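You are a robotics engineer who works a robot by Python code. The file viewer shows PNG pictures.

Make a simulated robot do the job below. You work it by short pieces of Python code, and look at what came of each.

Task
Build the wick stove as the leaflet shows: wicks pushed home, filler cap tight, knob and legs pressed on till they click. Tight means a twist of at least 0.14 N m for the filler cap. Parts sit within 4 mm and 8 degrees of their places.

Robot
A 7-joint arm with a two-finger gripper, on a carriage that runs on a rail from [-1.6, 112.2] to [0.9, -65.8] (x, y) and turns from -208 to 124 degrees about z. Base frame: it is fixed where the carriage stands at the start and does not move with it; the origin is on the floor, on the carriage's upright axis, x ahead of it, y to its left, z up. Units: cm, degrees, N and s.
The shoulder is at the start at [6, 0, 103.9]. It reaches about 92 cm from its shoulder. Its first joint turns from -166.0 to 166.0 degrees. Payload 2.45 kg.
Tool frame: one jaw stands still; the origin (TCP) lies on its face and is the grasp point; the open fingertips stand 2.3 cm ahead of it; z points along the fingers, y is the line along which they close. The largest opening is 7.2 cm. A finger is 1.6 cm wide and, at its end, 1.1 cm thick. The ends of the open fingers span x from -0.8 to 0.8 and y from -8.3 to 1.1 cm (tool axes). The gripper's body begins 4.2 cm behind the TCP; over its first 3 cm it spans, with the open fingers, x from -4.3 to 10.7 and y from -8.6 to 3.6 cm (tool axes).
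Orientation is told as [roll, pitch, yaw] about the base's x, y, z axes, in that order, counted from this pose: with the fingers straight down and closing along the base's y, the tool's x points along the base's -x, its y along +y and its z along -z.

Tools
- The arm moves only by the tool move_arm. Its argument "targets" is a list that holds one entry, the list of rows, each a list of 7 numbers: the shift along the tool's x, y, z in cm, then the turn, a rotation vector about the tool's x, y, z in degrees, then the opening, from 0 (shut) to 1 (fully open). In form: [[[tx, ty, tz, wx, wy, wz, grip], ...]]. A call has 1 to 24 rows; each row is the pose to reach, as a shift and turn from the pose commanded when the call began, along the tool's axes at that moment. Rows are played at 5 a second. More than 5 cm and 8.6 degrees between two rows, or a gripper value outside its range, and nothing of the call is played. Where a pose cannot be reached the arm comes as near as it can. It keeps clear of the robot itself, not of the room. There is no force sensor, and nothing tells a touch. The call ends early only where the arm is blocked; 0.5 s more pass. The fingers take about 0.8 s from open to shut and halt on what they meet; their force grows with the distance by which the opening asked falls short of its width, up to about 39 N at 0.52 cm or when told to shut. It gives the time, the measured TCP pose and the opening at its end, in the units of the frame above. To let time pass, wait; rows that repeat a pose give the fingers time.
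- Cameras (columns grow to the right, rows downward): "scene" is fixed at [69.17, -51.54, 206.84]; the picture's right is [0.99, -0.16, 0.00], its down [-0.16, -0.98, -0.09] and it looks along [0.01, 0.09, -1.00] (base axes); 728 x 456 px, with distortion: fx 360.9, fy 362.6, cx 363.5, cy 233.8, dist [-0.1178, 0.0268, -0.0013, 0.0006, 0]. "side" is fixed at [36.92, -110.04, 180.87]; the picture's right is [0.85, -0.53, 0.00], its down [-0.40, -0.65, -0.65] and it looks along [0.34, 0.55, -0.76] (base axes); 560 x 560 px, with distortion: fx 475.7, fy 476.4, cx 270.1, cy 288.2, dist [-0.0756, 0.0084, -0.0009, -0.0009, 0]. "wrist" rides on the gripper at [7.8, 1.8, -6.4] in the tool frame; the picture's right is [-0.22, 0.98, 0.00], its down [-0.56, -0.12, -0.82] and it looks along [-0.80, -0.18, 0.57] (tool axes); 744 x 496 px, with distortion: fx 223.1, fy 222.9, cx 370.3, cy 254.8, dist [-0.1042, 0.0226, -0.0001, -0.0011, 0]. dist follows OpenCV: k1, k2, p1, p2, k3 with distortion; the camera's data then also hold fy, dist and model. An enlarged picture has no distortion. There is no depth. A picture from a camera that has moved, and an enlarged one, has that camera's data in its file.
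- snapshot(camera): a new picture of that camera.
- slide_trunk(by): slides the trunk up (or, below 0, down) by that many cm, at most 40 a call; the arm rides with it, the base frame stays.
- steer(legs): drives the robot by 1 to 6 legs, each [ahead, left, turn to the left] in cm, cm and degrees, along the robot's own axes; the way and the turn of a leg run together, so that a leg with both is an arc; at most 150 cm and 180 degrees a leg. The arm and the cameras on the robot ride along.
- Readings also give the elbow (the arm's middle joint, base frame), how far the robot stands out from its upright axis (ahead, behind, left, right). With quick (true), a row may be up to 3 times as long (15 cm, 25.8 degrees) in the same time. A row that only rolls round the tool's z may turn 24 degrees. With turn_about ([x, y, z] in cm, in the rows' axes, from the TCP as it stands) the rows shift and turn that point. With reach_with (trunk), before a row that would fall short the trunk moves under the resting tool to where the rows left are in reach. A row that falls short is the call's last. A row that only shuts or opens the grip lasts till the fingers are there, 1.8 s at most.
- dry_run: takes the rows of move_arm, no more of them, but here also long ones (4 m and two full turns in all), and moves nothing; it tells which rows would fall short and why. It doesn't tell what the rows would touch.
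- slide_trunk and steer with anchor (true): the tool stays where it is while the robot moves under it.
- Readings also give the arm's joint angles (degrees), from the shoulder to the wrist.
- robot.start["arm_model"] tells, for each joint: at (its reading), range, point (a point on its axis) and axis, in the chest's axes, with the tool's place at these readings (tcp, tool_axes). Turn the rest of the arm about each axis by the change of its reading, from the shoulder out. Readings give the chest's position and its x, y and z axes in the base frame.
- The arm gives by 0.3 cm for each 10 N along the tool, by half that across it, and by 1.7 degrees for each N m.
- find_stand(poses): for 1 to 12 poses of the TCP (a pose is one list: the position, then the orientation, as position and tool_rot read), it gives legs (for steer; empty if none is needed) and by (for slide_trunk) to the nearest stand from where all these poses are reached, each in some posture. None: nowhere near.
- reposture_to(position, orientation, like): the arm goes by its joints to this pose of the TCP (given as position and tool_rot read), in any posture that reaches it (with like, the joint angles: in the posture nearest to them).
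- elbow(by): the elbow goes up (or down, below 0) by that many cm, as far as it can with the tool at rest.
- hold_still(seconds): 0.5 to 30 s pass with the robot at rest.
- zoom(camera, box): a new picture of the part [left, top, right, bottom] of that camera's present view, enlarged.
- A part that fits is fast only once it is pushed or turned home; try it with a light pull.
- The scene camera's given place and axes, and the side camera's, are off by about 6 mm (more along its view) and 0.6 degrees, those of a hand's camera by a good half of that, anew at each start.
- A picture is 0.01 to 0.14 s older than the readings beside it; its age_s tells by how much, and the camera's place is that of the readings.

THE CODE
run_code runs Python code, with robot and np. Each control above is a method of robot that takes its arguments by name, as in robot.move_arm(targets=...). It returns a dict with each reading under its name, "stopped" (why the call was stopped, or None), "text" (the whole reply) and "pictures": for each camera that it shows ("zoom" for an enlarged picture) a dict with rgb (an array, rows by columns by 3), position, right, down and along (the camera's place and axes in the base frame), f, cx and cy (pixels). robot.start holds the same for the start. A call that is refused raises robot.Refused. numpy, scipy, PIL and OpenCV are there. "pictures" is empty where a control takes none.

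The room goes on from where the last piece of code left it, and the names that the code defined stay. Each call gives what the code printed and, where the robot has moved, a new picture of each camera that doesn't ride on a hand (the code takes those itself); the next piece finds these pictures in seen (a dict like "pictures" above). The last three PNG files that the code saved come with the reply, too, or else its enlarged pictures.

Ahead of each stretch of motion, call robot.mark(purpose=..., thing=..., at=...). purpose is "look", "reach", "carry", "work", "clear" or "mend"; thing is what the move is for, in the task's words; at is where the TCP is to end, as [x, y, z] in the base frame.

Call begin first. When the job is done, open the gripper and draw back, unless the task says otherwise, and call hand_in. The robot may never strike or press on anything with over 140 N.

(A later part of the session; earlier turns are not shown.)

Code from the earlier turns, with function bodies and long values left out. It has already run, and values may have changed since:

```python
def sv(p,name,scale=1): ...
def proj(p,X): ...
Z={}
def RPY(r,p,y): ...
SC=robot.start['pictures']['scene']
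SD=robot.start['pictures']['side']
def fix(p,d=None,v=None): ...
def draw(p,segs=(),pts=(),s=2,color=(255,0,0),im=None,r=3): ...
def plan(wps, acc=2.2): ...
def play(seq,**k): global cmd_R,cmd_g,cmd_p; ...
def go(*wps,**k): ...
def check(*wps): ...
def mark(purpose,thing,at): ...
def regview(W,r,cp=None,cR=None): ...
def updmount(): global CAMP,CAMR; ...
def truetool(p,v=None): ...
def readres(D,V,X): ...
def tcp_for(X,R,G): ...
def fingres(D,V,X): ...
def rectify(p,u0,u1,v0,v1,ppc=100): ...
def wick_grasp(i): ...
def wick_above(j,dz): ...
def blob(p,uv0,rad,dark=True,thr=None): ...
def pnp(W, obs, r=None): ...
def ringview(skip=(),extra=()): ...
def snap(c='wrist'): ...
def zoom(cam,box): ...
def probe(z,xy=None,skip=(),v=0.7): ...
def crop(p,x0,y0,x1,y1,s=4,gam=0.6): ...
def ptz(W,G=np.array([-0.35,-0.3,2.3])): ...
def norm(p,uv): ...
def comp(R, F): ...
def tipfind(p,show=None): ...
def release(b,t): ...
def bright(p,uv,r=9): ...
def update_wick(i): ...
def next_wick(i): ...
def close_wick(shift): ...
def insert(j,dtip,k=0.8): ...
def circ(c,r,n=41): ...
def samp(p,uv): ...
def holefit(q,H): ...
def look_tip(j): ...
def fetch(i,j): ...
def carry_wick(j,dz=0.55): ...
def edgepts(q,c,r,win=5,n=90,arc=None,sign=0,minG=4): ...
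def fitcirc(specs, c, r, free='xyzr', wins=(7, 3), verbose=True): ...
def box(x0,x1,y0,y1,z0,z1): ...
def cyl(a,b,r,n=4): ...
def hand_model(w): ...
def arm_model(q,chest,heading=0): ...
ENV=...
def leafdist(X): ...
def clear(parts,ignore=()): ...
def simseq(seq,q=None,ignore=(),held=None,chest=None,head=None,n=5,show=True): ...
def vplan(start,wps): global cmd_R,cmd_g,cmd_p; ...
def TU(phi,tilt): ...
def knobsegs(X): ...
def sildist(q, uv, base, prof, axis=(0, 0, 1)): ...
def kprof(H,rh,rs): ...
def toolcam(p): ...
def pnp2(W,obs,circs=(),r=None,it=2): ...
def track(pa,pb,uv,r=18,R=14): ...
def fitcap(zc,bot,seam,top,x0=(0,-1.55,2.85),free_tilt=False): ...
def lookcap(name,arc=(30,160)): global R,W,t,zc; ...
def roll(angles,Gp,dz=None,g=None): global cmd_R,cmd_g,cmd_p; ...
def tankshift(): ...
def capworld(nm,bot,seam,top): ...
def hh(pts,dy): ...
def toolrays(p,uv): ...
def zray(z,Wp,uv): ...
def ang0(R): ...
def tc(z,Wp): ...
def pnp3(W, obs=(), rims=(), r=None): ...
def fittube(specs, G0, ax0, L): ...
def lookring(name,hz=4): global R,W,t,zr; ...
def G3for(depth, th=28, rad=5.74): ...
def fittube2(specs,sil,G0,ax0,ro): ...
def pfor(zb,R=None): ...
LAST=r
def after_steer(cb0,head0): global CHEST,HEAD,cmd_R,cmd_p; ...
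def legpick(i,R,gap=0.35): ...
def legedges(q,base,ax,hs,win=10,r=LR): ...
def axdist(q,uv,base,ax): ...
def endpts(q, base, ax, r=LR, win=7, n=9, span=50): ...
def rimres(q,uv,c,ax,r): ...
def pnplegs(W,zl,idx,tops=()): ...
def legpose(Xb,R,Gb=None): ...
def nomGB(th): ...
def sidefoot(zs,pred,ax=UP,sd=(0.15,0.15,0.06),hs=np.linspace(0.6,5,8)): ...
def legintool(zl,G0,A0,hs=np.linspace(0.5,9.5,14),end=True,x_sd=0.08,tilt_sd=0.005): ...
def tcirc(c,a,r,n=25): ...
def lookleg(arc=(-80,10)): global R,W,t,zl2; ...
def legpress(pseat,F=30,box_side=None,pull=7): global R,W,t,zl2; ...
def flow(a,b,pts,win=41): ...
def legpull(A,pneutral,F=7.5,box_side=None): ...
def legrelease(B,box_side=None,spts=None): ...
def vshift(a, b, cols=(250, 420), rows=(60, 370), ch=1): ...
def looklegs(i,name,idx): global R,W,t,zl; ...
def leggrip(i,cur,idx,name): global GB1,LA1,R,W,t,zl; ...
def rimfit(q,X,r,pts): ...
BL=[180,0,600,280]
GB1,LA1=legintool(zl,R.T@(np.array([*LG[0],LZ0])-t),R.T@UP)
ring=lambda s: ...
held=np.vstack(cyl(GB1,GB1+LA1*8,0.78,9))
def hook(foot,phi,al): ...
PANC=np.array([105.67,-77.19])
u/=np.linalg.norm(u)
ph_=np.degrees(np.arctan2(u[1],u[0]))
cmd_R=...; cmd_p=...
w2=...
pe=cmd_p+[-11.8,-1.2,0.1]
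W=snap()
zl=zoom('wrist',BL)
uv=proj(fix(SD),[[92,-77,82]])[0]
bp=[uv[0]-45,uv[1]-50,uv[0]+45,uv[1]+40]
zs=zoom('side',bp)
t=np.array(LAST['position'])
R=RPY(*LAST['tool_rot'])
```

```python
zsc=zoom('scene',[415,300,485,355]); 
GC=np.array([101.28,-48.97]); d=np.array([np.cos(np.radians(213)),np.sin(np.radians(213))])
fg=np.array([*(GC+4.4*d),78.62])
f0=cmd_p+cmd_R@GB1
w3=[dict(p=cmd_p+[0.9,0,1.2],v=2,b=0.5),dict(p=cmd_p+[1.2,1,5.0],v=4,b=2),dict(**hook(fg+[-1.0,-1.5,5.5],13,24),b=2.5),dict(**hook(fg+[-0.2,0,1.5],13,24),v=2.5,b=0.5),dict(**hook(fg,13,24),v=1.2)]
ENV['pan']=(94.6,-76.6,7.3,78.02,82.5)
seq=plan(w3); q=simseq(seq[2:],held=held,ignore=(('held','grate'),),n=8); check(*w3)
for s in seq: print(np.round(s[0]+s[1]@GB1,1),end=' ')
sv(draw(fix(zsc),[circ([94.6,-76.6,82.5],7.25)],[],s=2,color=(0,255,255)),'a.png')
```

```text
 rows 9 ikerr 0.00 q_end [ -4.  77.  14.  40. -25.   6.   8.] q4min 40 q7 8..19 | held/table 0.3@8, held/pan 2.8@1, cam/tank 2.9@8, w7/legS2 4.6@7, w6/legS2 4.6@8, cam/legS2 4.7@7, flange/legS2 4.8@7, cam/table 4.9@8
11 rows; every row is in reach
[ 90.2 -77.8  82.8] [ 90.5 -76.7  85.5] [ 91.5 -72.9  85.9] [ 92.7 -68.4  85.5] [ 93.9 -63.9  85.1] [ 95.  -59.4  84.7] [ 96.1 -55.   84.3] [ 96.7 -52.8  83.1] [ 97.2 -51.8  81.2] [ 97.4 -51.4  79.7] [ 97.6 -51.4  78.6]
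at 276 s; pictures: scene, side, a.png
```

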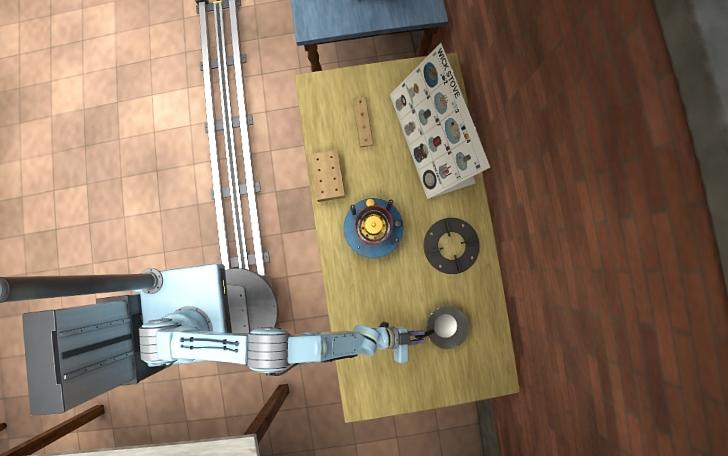

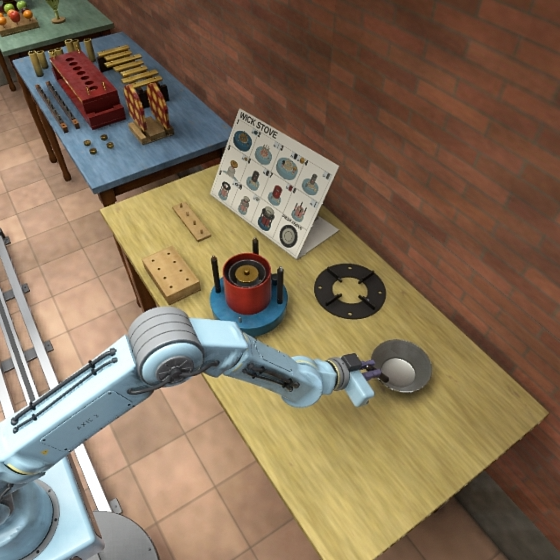

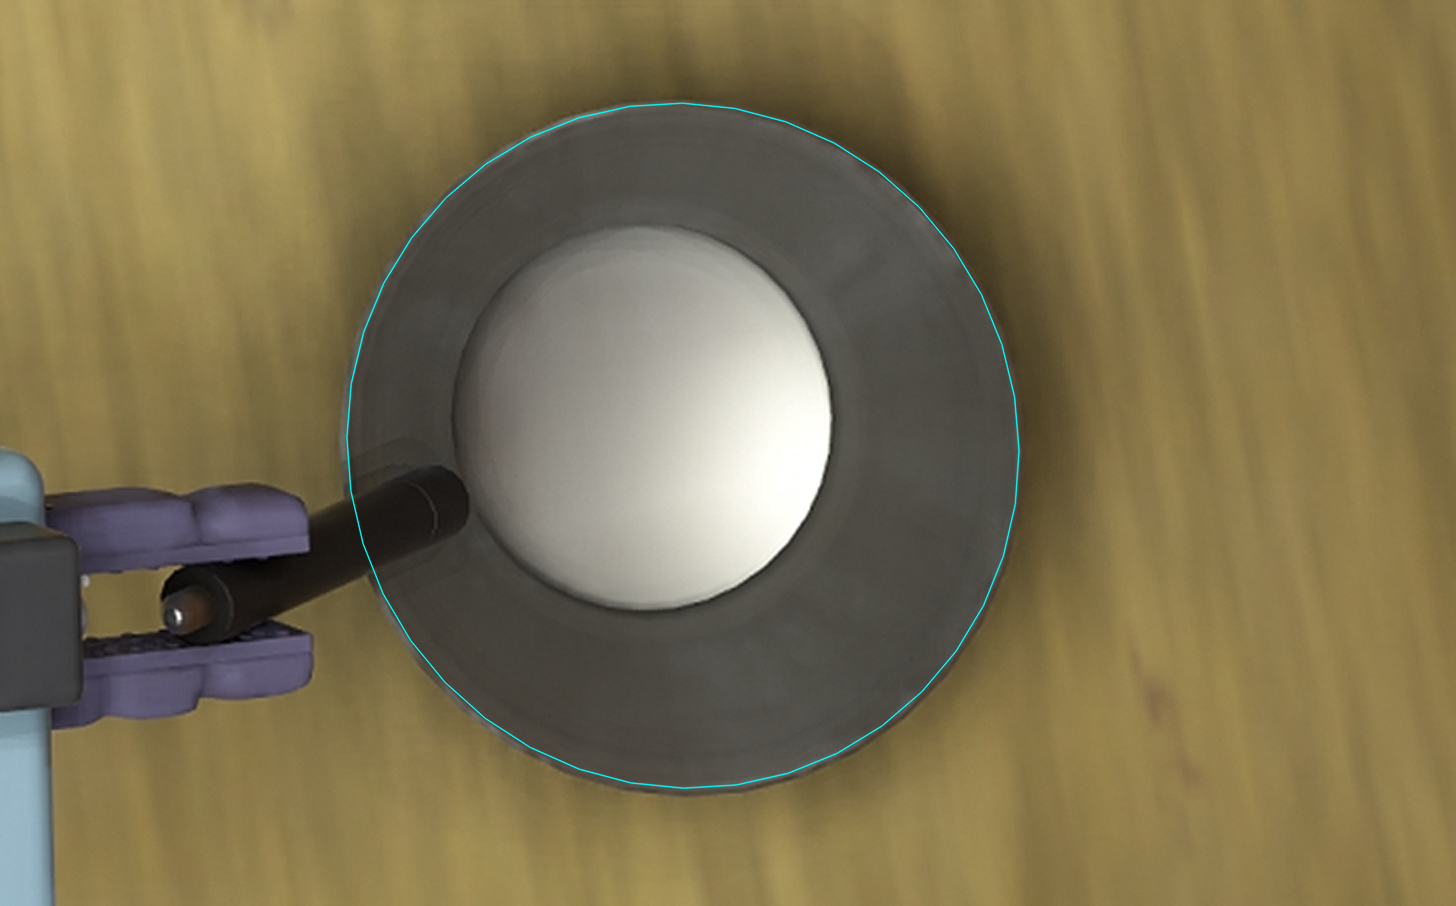

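```python
mark('reach','grate',w3[-1]['p'])
play(seq)
W=snap(); zl=zoom('wrist',BL); Z['gr1']=zl; Z['gr1W']=W
uv=proj(fix(SD),[fg+[0,0,1.5]])[0]; bg=[uv[0]-25,uv[1]-25,uv[0]+25,uv[1]+25]; zs=zoom('side',bg)
uv=proj(fix(SC),[fg+[2,0,0]])[0]; zsc=zoom('scene',[uv[0]-48,uv[1]-33,uv[0]+48,uv[1]+27])
t=np.array(LAST['position']); R=RPY(*LAST['tool_rot']); print('foot',t+R@GB1)
zw=zoom('wrist',[270,0,394,83])
sv((255*(zw['rgb']/255.)**0.6).astype(np.uint8),'a.png',1.5); sv((255*(zs['rgb']/255.)**0.6).astype(np.uint8),'b.png',1.5); sv((255*(zsc['rgb']/255.)**0.6).astype(np.uint8),'c.png',1.5)
```

```text
t=278.3 cmd=[ 92.47 -51.78  89.03] err=[-0.1   0.68  0.1 ] rot_err=[ 0.52 -0.19 -0.33] w=1.49 q=[ -6.  77.  12.  40. -21.   6.   7.] stop=None
foot [ 97.53 -50.62  78.74]
at 278 s; pictures: scene, side, a.png, b.png, c.png
```

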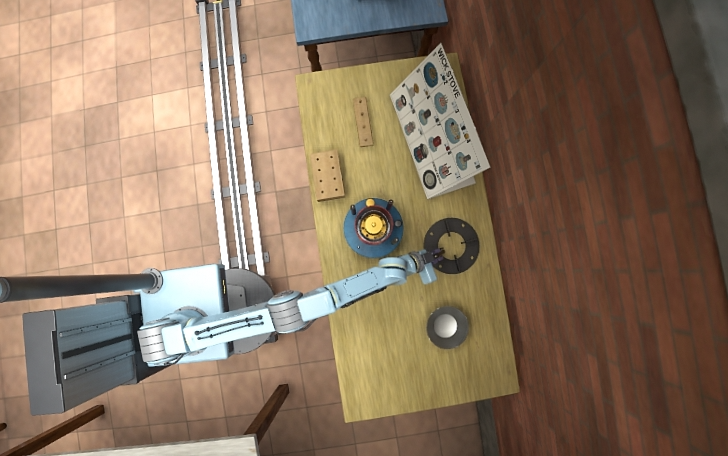

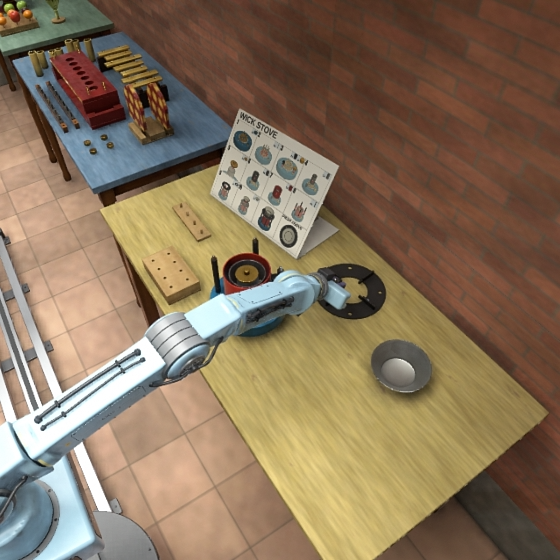

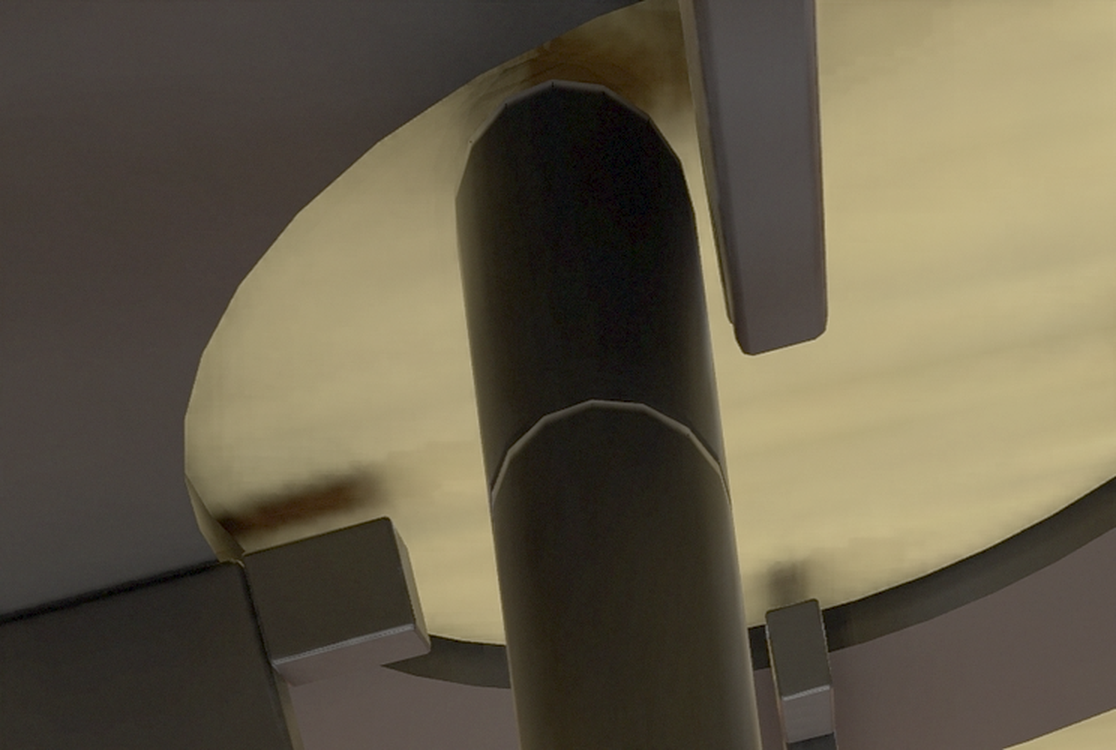

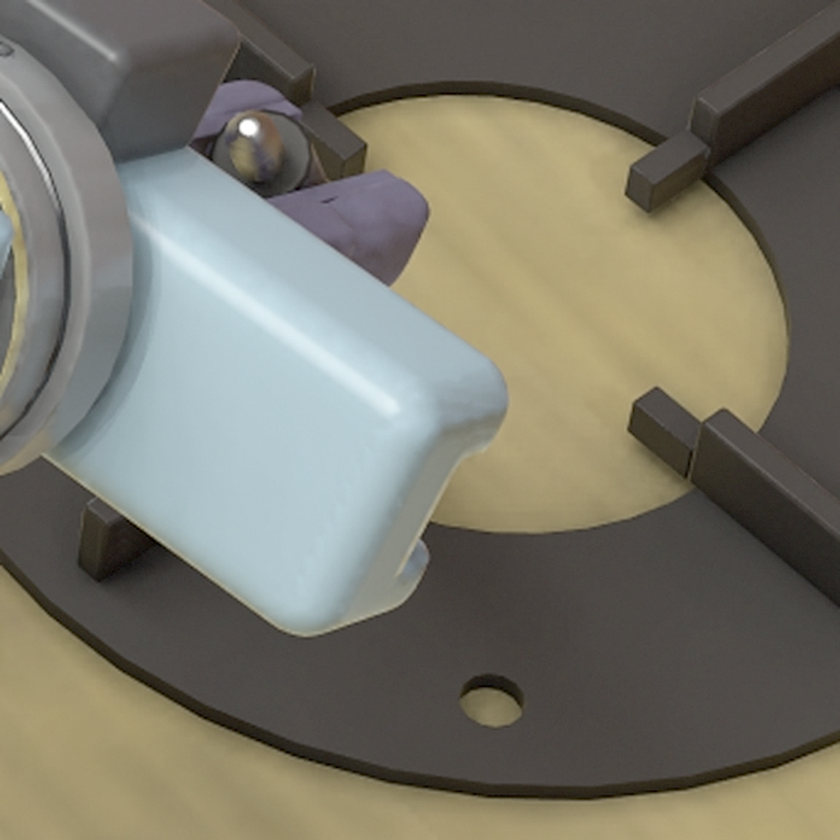

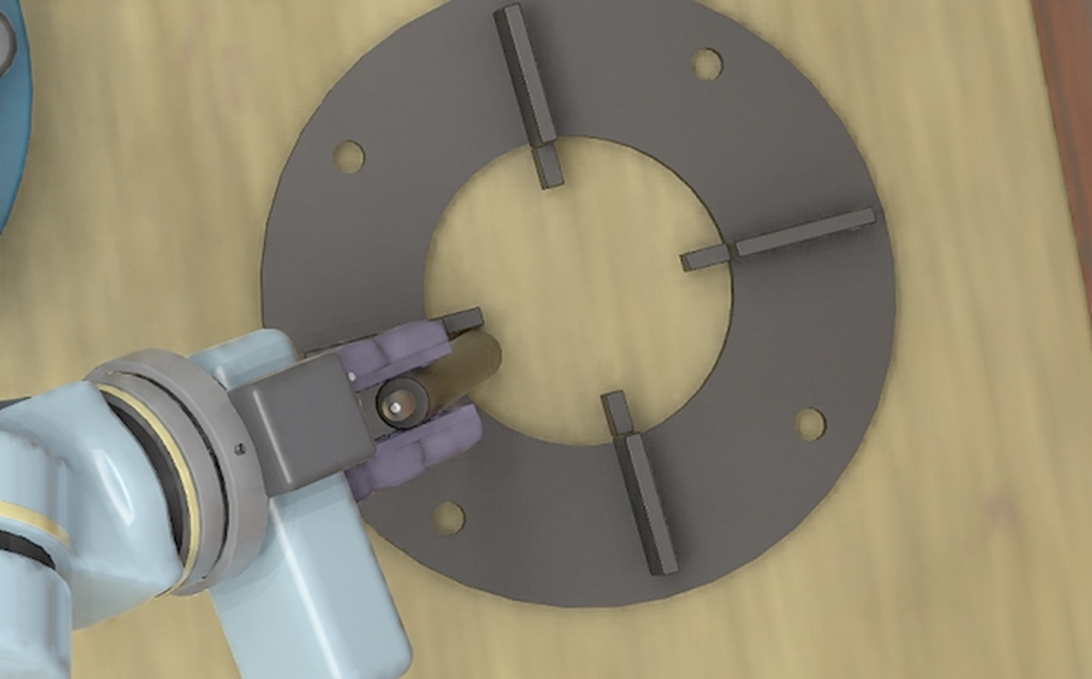

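```python
xo=fitcirc([(zsc,(-100,160)),(zs,(-170,-100))],[*GC,78.4],10.18,'xyr')
xi=fitcirc([(zsc,(-70,-10)),(zsc,(110,170)),(zsc,(20,80)),(zs,(-120,-92)),(zs,(-70,-5))],[*GC,78.4],4.95,'xyr')
pts=np.array([[640,2],[545,40],[470,80],[380,143],[298,213],[240,285],[202,358],[185,425]])/1.5
far_top=np.array([[440,678],[490,686],[860,645],[950,618],[1040,575],[1100,538]])/1.5
far_bot=np.array([[440,637],[490,645],[860,597],[950,570],[1040,525],[1100,487]])/1.5
t,R=pnp3(W,[],[(zw,(xi[0],xi[1],78.4,xi[3]),np.vstack([pts,far_top])),(zw,(xi[0],xi[1],78.02,xi[3]),far_bot)])
f_=t+R@GB1; print('foot',f_, 'rel',f_[:2]-xi[:2])
im=draw(fix(zw),[circ([*xi[:2],78.4],xi[3]),circ([*xi[:2],78.02],xi[3])],[],s=2,color=(0,255,255))
sv((255*(im/255.)**0.6).astype(np.uint8),'a.png')
im=draw(fix(zsc),[circ([*xi[:2],78.4],xi[3]),circ([*xo[:2],78.4],xo[3])],[f_,t+R@(GB1+LA1*13.63)],s=2,color=(0,255,255)); sv(im,'b.png')
```

```text
circle [101.29 -48.97  78.4   10.2 ] n 162 mad 0.01
circle [101.24 -49.    78.4    4.96] n 446 mad 0.015
pnp rms=2.15 true-cmd [-0.02  0.71  0.08] rot [ 0.39 -0.13 -0.32]
foot [ 97.6  -50.62  78.71] rel [-3.64 -1.62]
at 278 s; pictures: a.png, b.png
```

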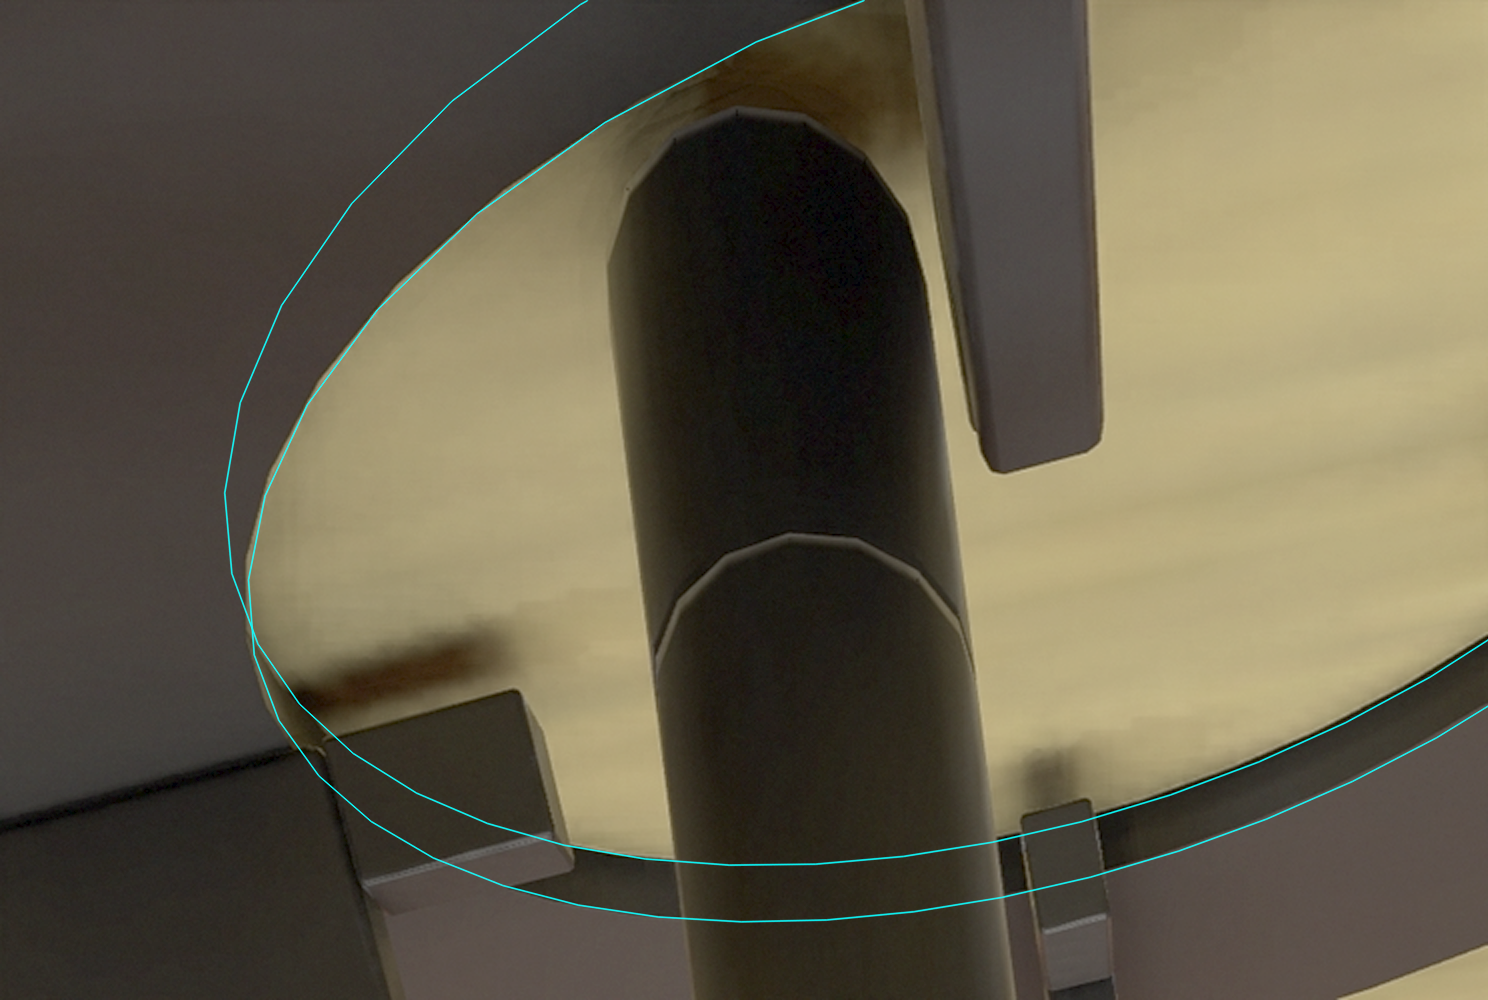

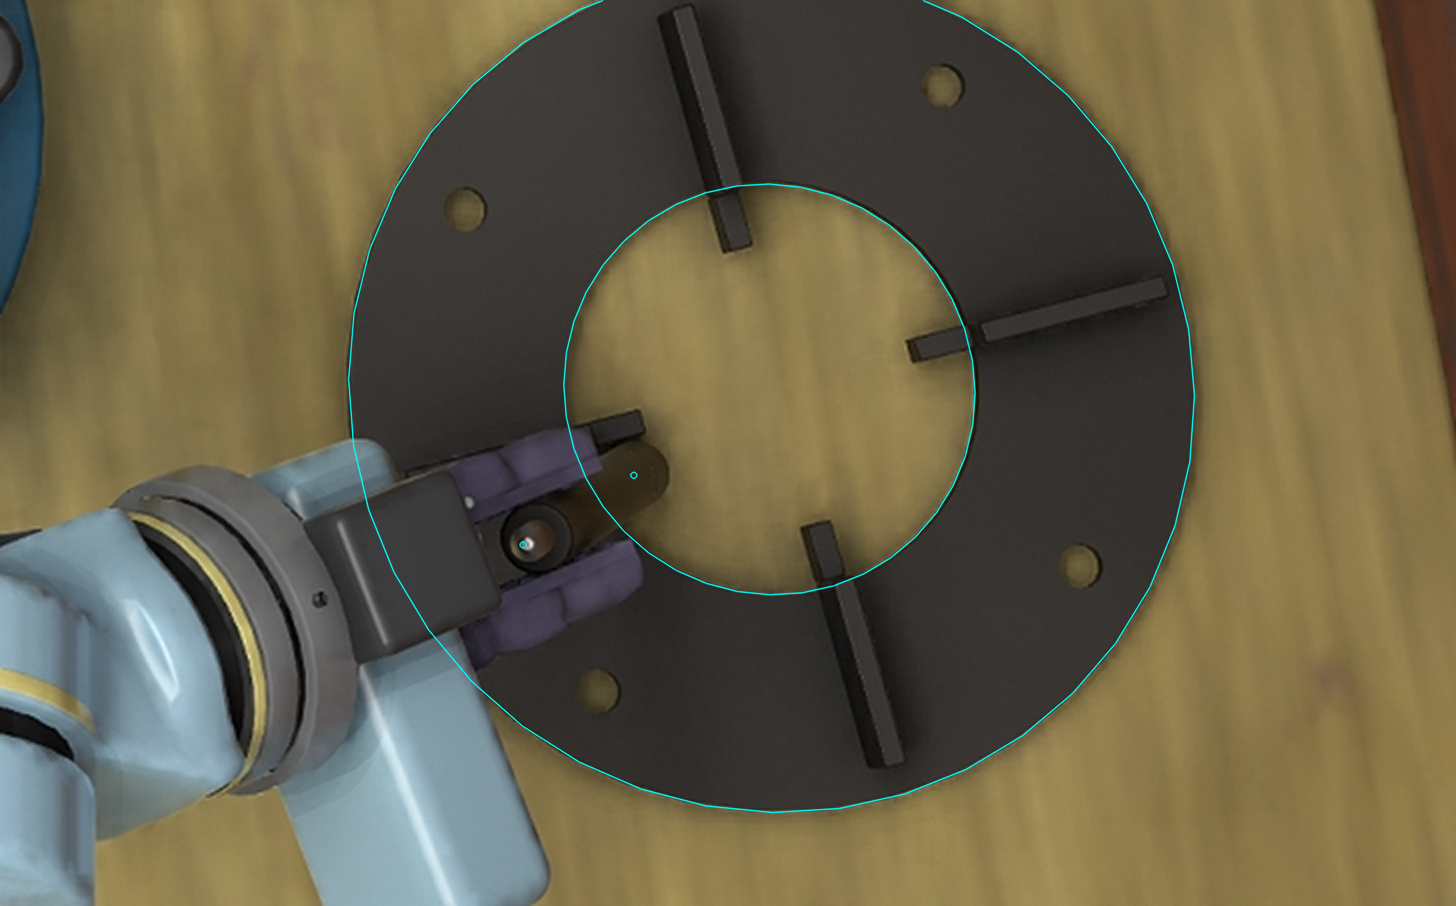

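```python
p0=cmd_p+[0.3,-0.6,-0.27]; d3=np.r_[d,0]
pend=p0+d3*19.6
mark('work','grate',pend)
go(dict(p=p0,v=0.7),dict(p=p0+d3*1.0,v=0.6),dict(p=p0+d3*7.0,v=1.4))
def lookgr(c):
    global W,zl,zw,zsc,t,R,f_
    W=snap(); zl=zoom('wrist',BL); zw=zoom('wrist',[270,0,394,83])
    uv=proj(fix(SC),[[*c,78.4]])[0]; zsc=zoom('scene',[uv[0]-54,uv[1]-34,uv[0]+54,uv[1]+34])
    t=np.array(LAST['position']); R=RPY(*LAST['tool_rot']); f_=t+R@GB1; print('foot',f_)
    legintool(zl,GB1,LA1,hs=np.linspace(1,9.5,12),end=False)
    sv((255*(zw['rgb']/255.)**0.6).astype(np.uint8),'a.png',1.5); sv((255*(zsc['rgb']/255.)**0.6).astype(np.uint8),'c.png',1.5)
lookgr(GC+d*6.8)
```

```text
t=280.3 cmd=[ 86.9  -56.19  88.76] err=[-0.22  0.39  0.15] rot_err=[ 0.54 -0.29 -0.33] w=1.49 q=[ -3.  66.   6.  67. -14. -14.  12.] stop=None
foot [ 91.86 -55.32  78.53]
leg in tool: foot [ 6.3  -0.73  9.72] axis [-0.58 -0.   -0.82] r 0.759 n 24 0 rms 0.50
at 280 s; pictures: scene, side, a.png, c.png
```

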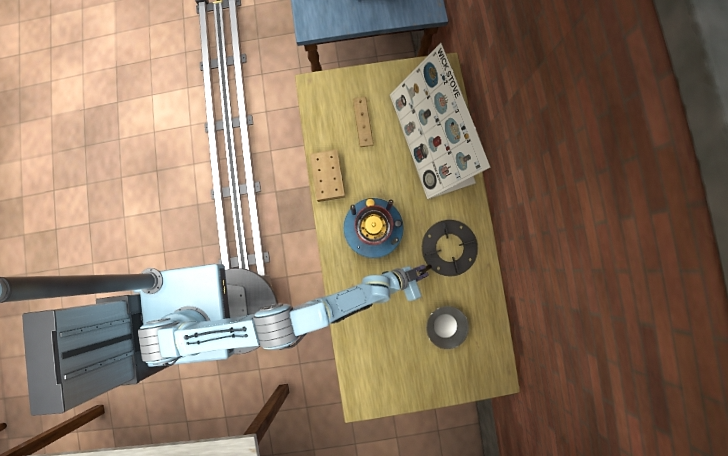

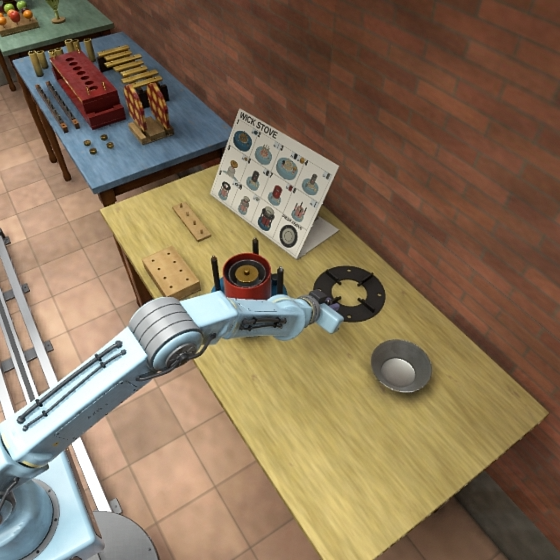

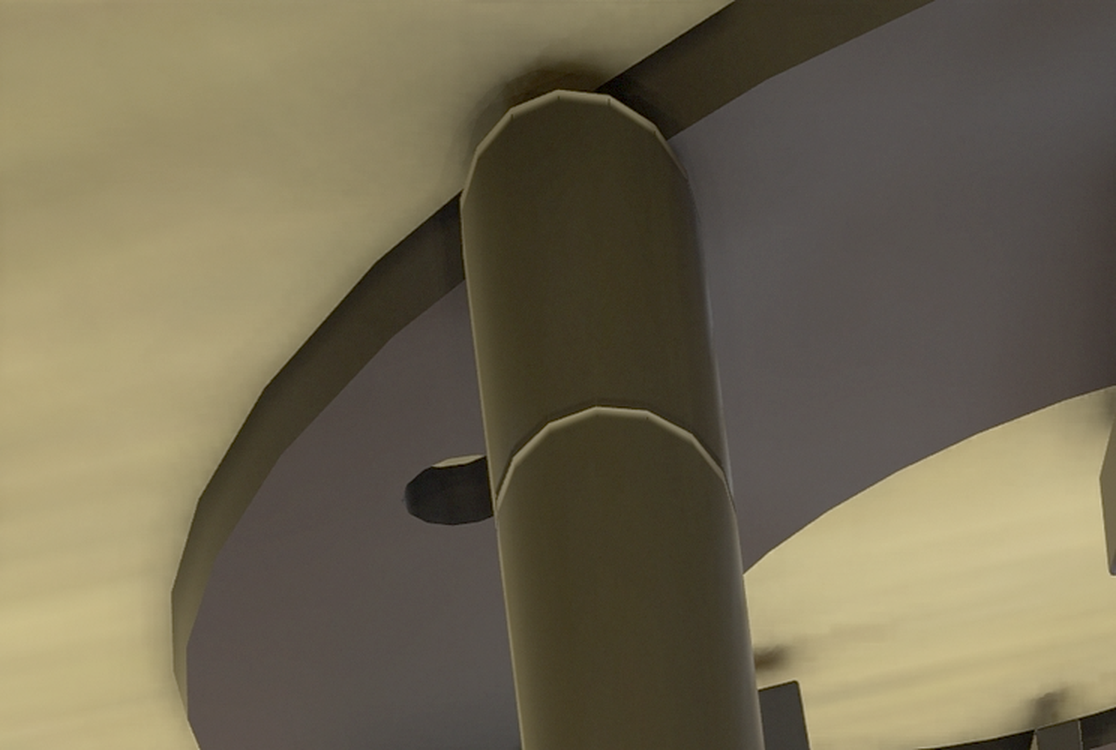

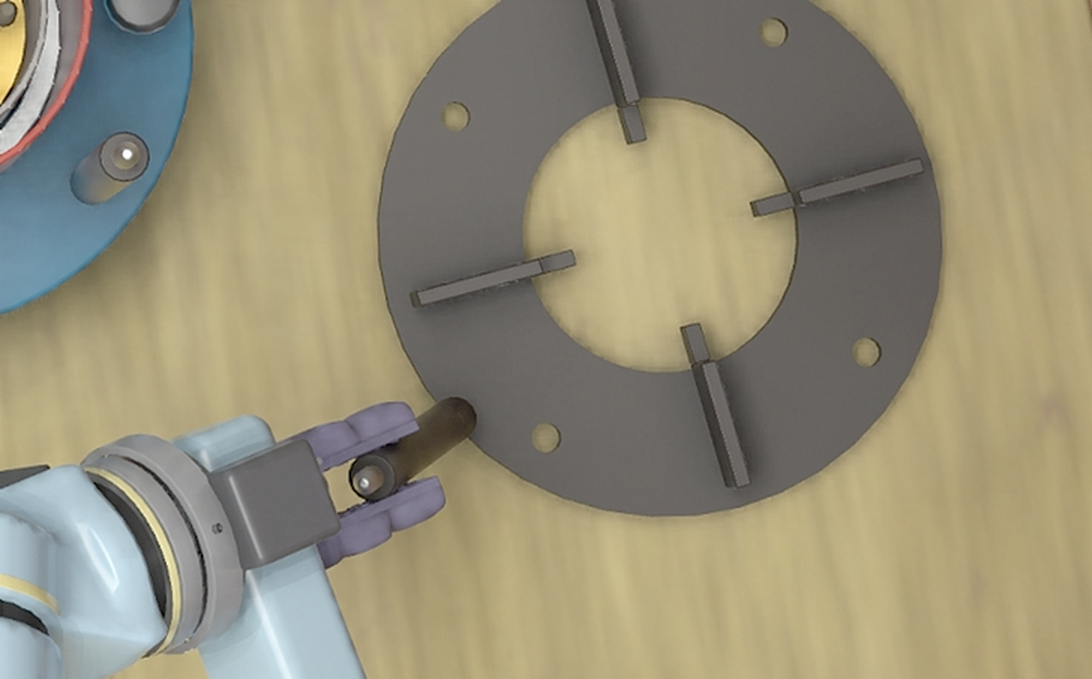

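```python
xo=fitcirc([(zsc,(-120,60)),(zsc,(120,190))],[100.4,-49.5,78.4],10.2,'xy',wins=(14,7,3))
xi=fitcirc([(zsc,(-70,-10)),(zsc,(110,170)),(zsc,(20,80)),(zsc,(200,260))],xo[:3],4.96,'xy')
GC=(xo[:2]+xi[:2])/2; print(GC)
G2,A2=legintool(zl,GB1,LA1,tilt_sd=0.03,x_sd=0.03)
G3,A3=legintool(Z['gr1'],GB1,LA1,tilt_sd=0.03,x_sd=0.03)
G3,A3=legintool(Z['leg0b'],GB1,LA1,tilt_sd=0.03,x_sd=0.03)
```

```text
circle [100.48 -49.59  78.4   10.2 ] n 173 mad 0.014
circle [100.45 -49.61  78.4    4.96] n 360 mad 0.016
[100.46 -49.6 ]
leg in tool: foot [ 6.24 -0.74  9.76] axis [-0.57 -0.   -0.82] r 0.763 n 28 9 rms 0.34
leg in tool: foot [ 6.3  -0.77  9.72] axis [-0.58  0.   -0.82] r 0.772 n 28 9 rms 0.30
leg in tool: foot [ 6.3  -0.75  9.72] axis [-0.58  0.   -0.82] r 0.775 n 28 9 rms 0.21
at 280 s; pictures: none, as the robot has not moved
```

```python
GB1,LA1=G2,A2
fg=np.array([*(GC+3.6*d),78.22])+[0.02,-0.65,0]
hk=hook(fg,13,24)
mark('mend','grate',hk['p'])
go(dict(p=cmd_p+[0.2,0.1,1.2],v=2,b=0.6),dict(p=hk['p']+[-0.3,-0.2,1.3],v=2.6,b=0.6),dict(p=hk['p'],v=0.8))
lookgr(GC)
G2,A2=legintool(zl,GB1,LA1,tilt_sd=0.03,x_sd=0.03)
```

```text
t=281.6 cmd=[ 92.28 -52.64  88.6 ] err=[-0.11  0.35  0.18] rot_err=[ 0.42 -0.22 -0.5 ] w=1.49 q=[ -4.  77.  12.  42. -21.   4.   6.] stop=None
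foot [ 97.4  -51.83  78.42]
leg in tool: foot [ 6.25 -0.76  9.76] axis [-0.57  0.   -0.82] r 0.772 n 24 0 rms 0.29
leg in tool: foot [ 6.26 -0.76  9.75] axis [-0.57  0.   -0.82] r 0.772 n 28 9 rms 0.34
at 282 s; pictures: scene, side, a.png, c.png
```

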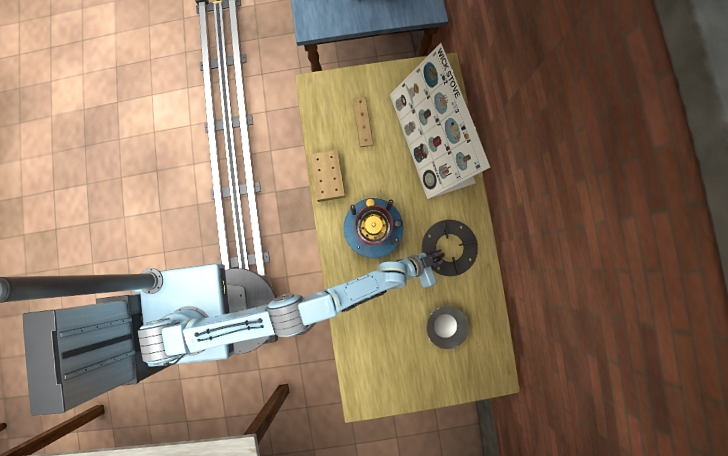

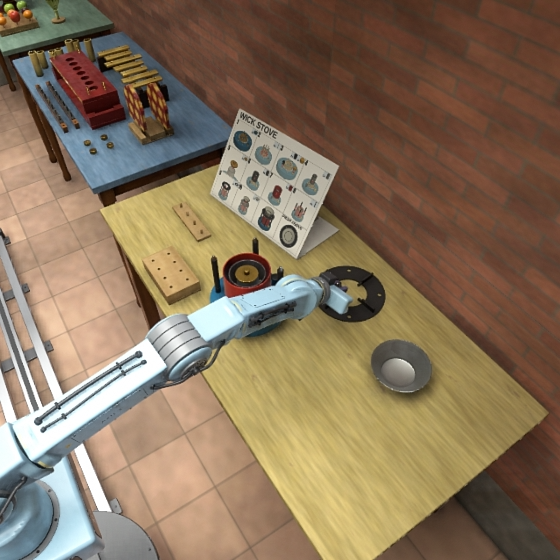

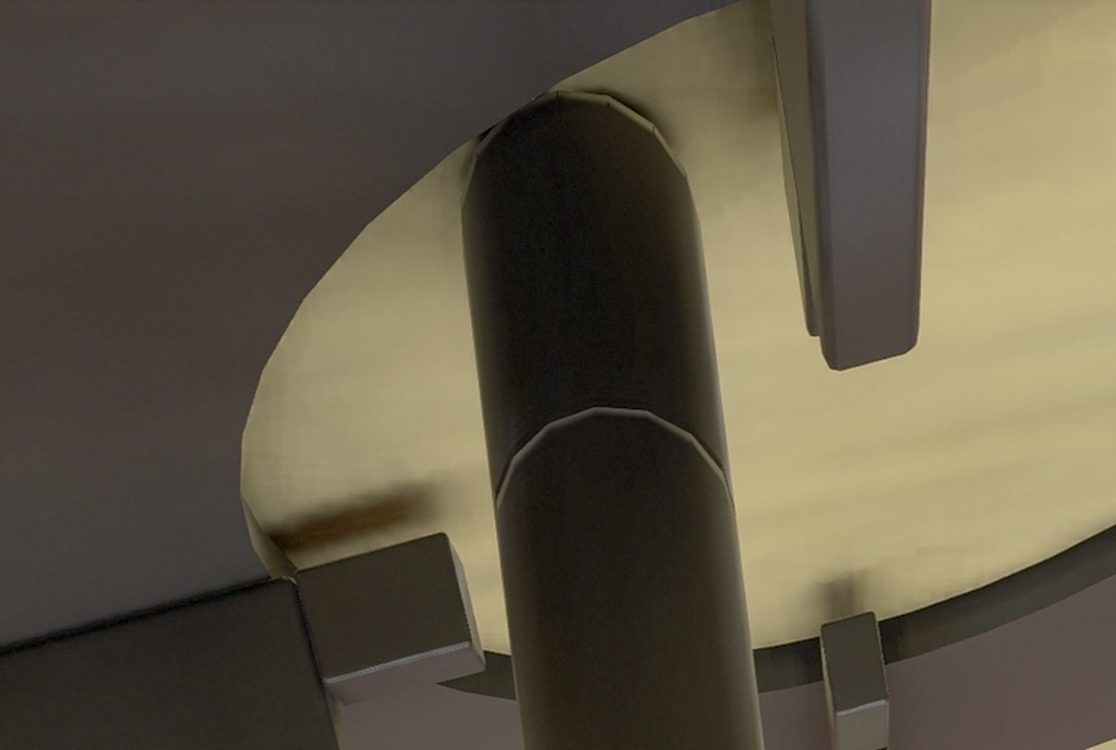

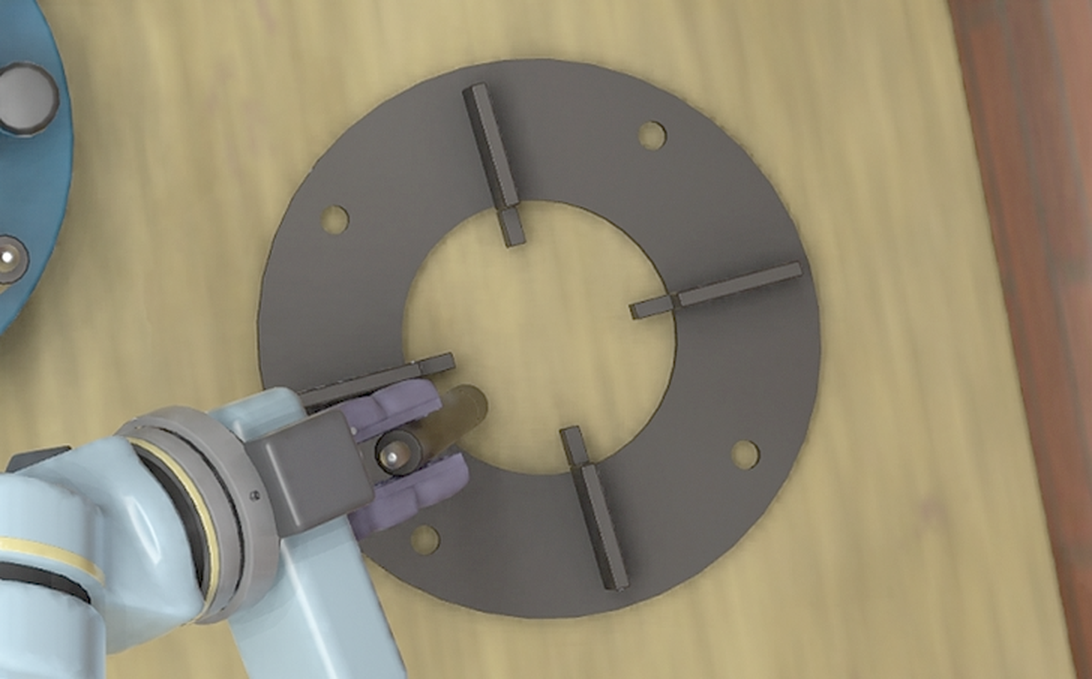

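```python
pts=np.array([[735,2],[680,22],[590,68],[470,141],[372,222],[305,298],[262,373],[242,438]])/1.5
far_top=np.array([[440,685],[490,695],[920,654],[1000,630],[1100,580]])/1.5
far_bot=np.array([[495,653],[790,645],[920,609],[1000,583],[1100,532]])/1.5
t,R=pnp3(W,[],[(zw,(xi[0],xi[1],78.4,xi[3]),np.vstack([pts,far_top])),(zw,(xi[0],xi[1],78.02,xi[3]),far_bot)])
f_=t+R@GB1; print('foot',f_, 'rel',f_[:2]-xi[:2], 'lowest',f_[2]-0.78*np.sqrt(1-(R@LA1)[2]**2))
```

```text
pnp rms=1.62 true-cmd [-0.1   0.53  0.14] rot [ 0.47 -0.14 -0.43]
foot [ 97.39 -51.63  78.37] rel [-3.06 -2.03] lowest 78.04971076139681
at 282 s; pictures: none, as the robot has not moved
```

```python
p0=cmd_p+[0,0,-0.12]; pend=p0+d3*18.8
mark('work','grate',pend)
go(dict(p=p0+d3*0.4,v=0.45),dict(p=p0+d3*5.0,v=0.6))
lookgr(GC+d*4.5)
G2,A2=legintool(zl,GB1,LA1,tilt_sd=0.03,x_sd=0.03,end=False)
```

```text
t=283.7 cmd=[ 88.08 -55.37  88.48] err=[-0.02  0.47  0.09] rot_err=[ 0.65 -0.57 -0.34] w=1.49 q=[ -3.  68.   7.  62. -15. -11.  11.] stop=None
foot [ 93.36 -54.38  78.25]
leg in tool: foot [ 6.24 -0.65  9.77] axis [-0.57 -0.01 -0.82] r 0.759 n 24 0 rms 0.53
leg in tool: foot [ 6.11 -0.68  9.85] axis [-0.56 -0.01 -0.83] r 0.765 n 28 0 rms 0.46
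at 284 s; pictures: scene, side, a.png, c.png
```

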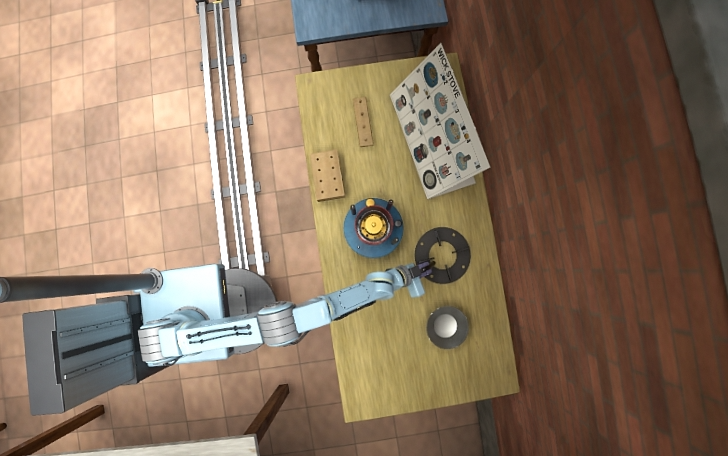

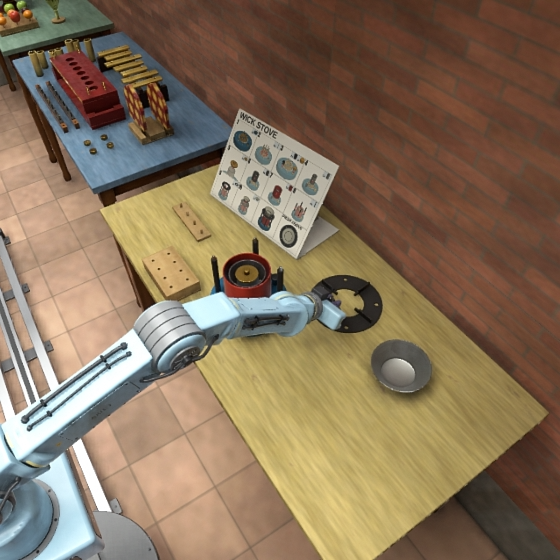

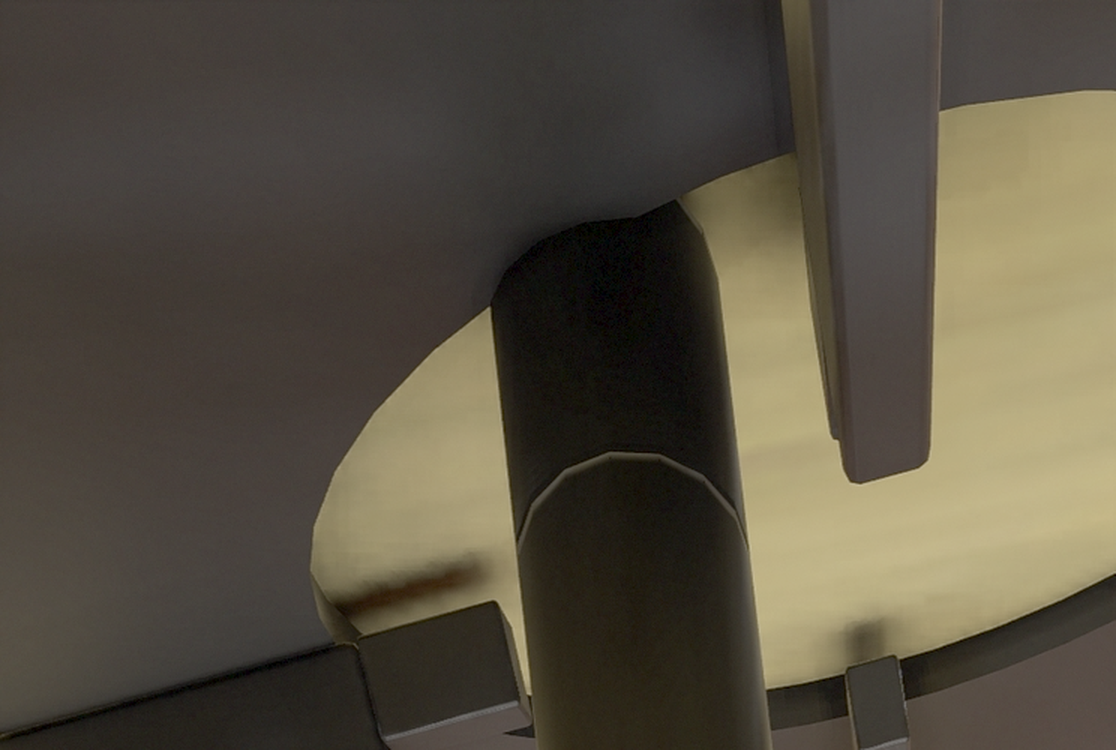

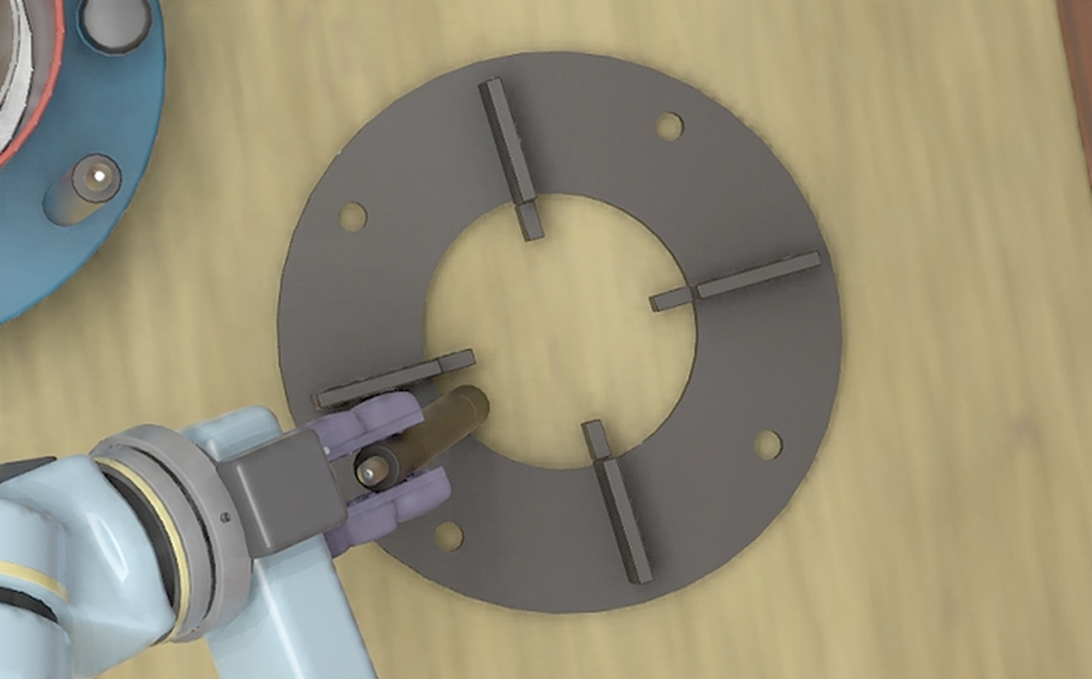

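```python
pend=cmd_p+d3*13.8+[0,0,-0.03]
go(dict(p=cmd_p+d3*0.4,v=0.5),dict(p=pend,v=0.7))
lookgr(GC+d*18.2)
```

```text
t=288.1 cmd=[ 76.51 -62.88  88.45] err=[-0.04  0.5   0.14] rot_err=[ 0.72 -0.66 -0.25] w=1.49 q=[  3.  55.   5.  96. -10. -36.  16.] stop=None
foot [ 81.78 -61.84  78.28]
leg in tool: foot [ 6.24 -0.64  9.77] axis [-0.57 -0.01 -0.82] r 0.752 n 24 0 rms 0.56
at 288 s; pictures: scene, side, a.png, c.png
```

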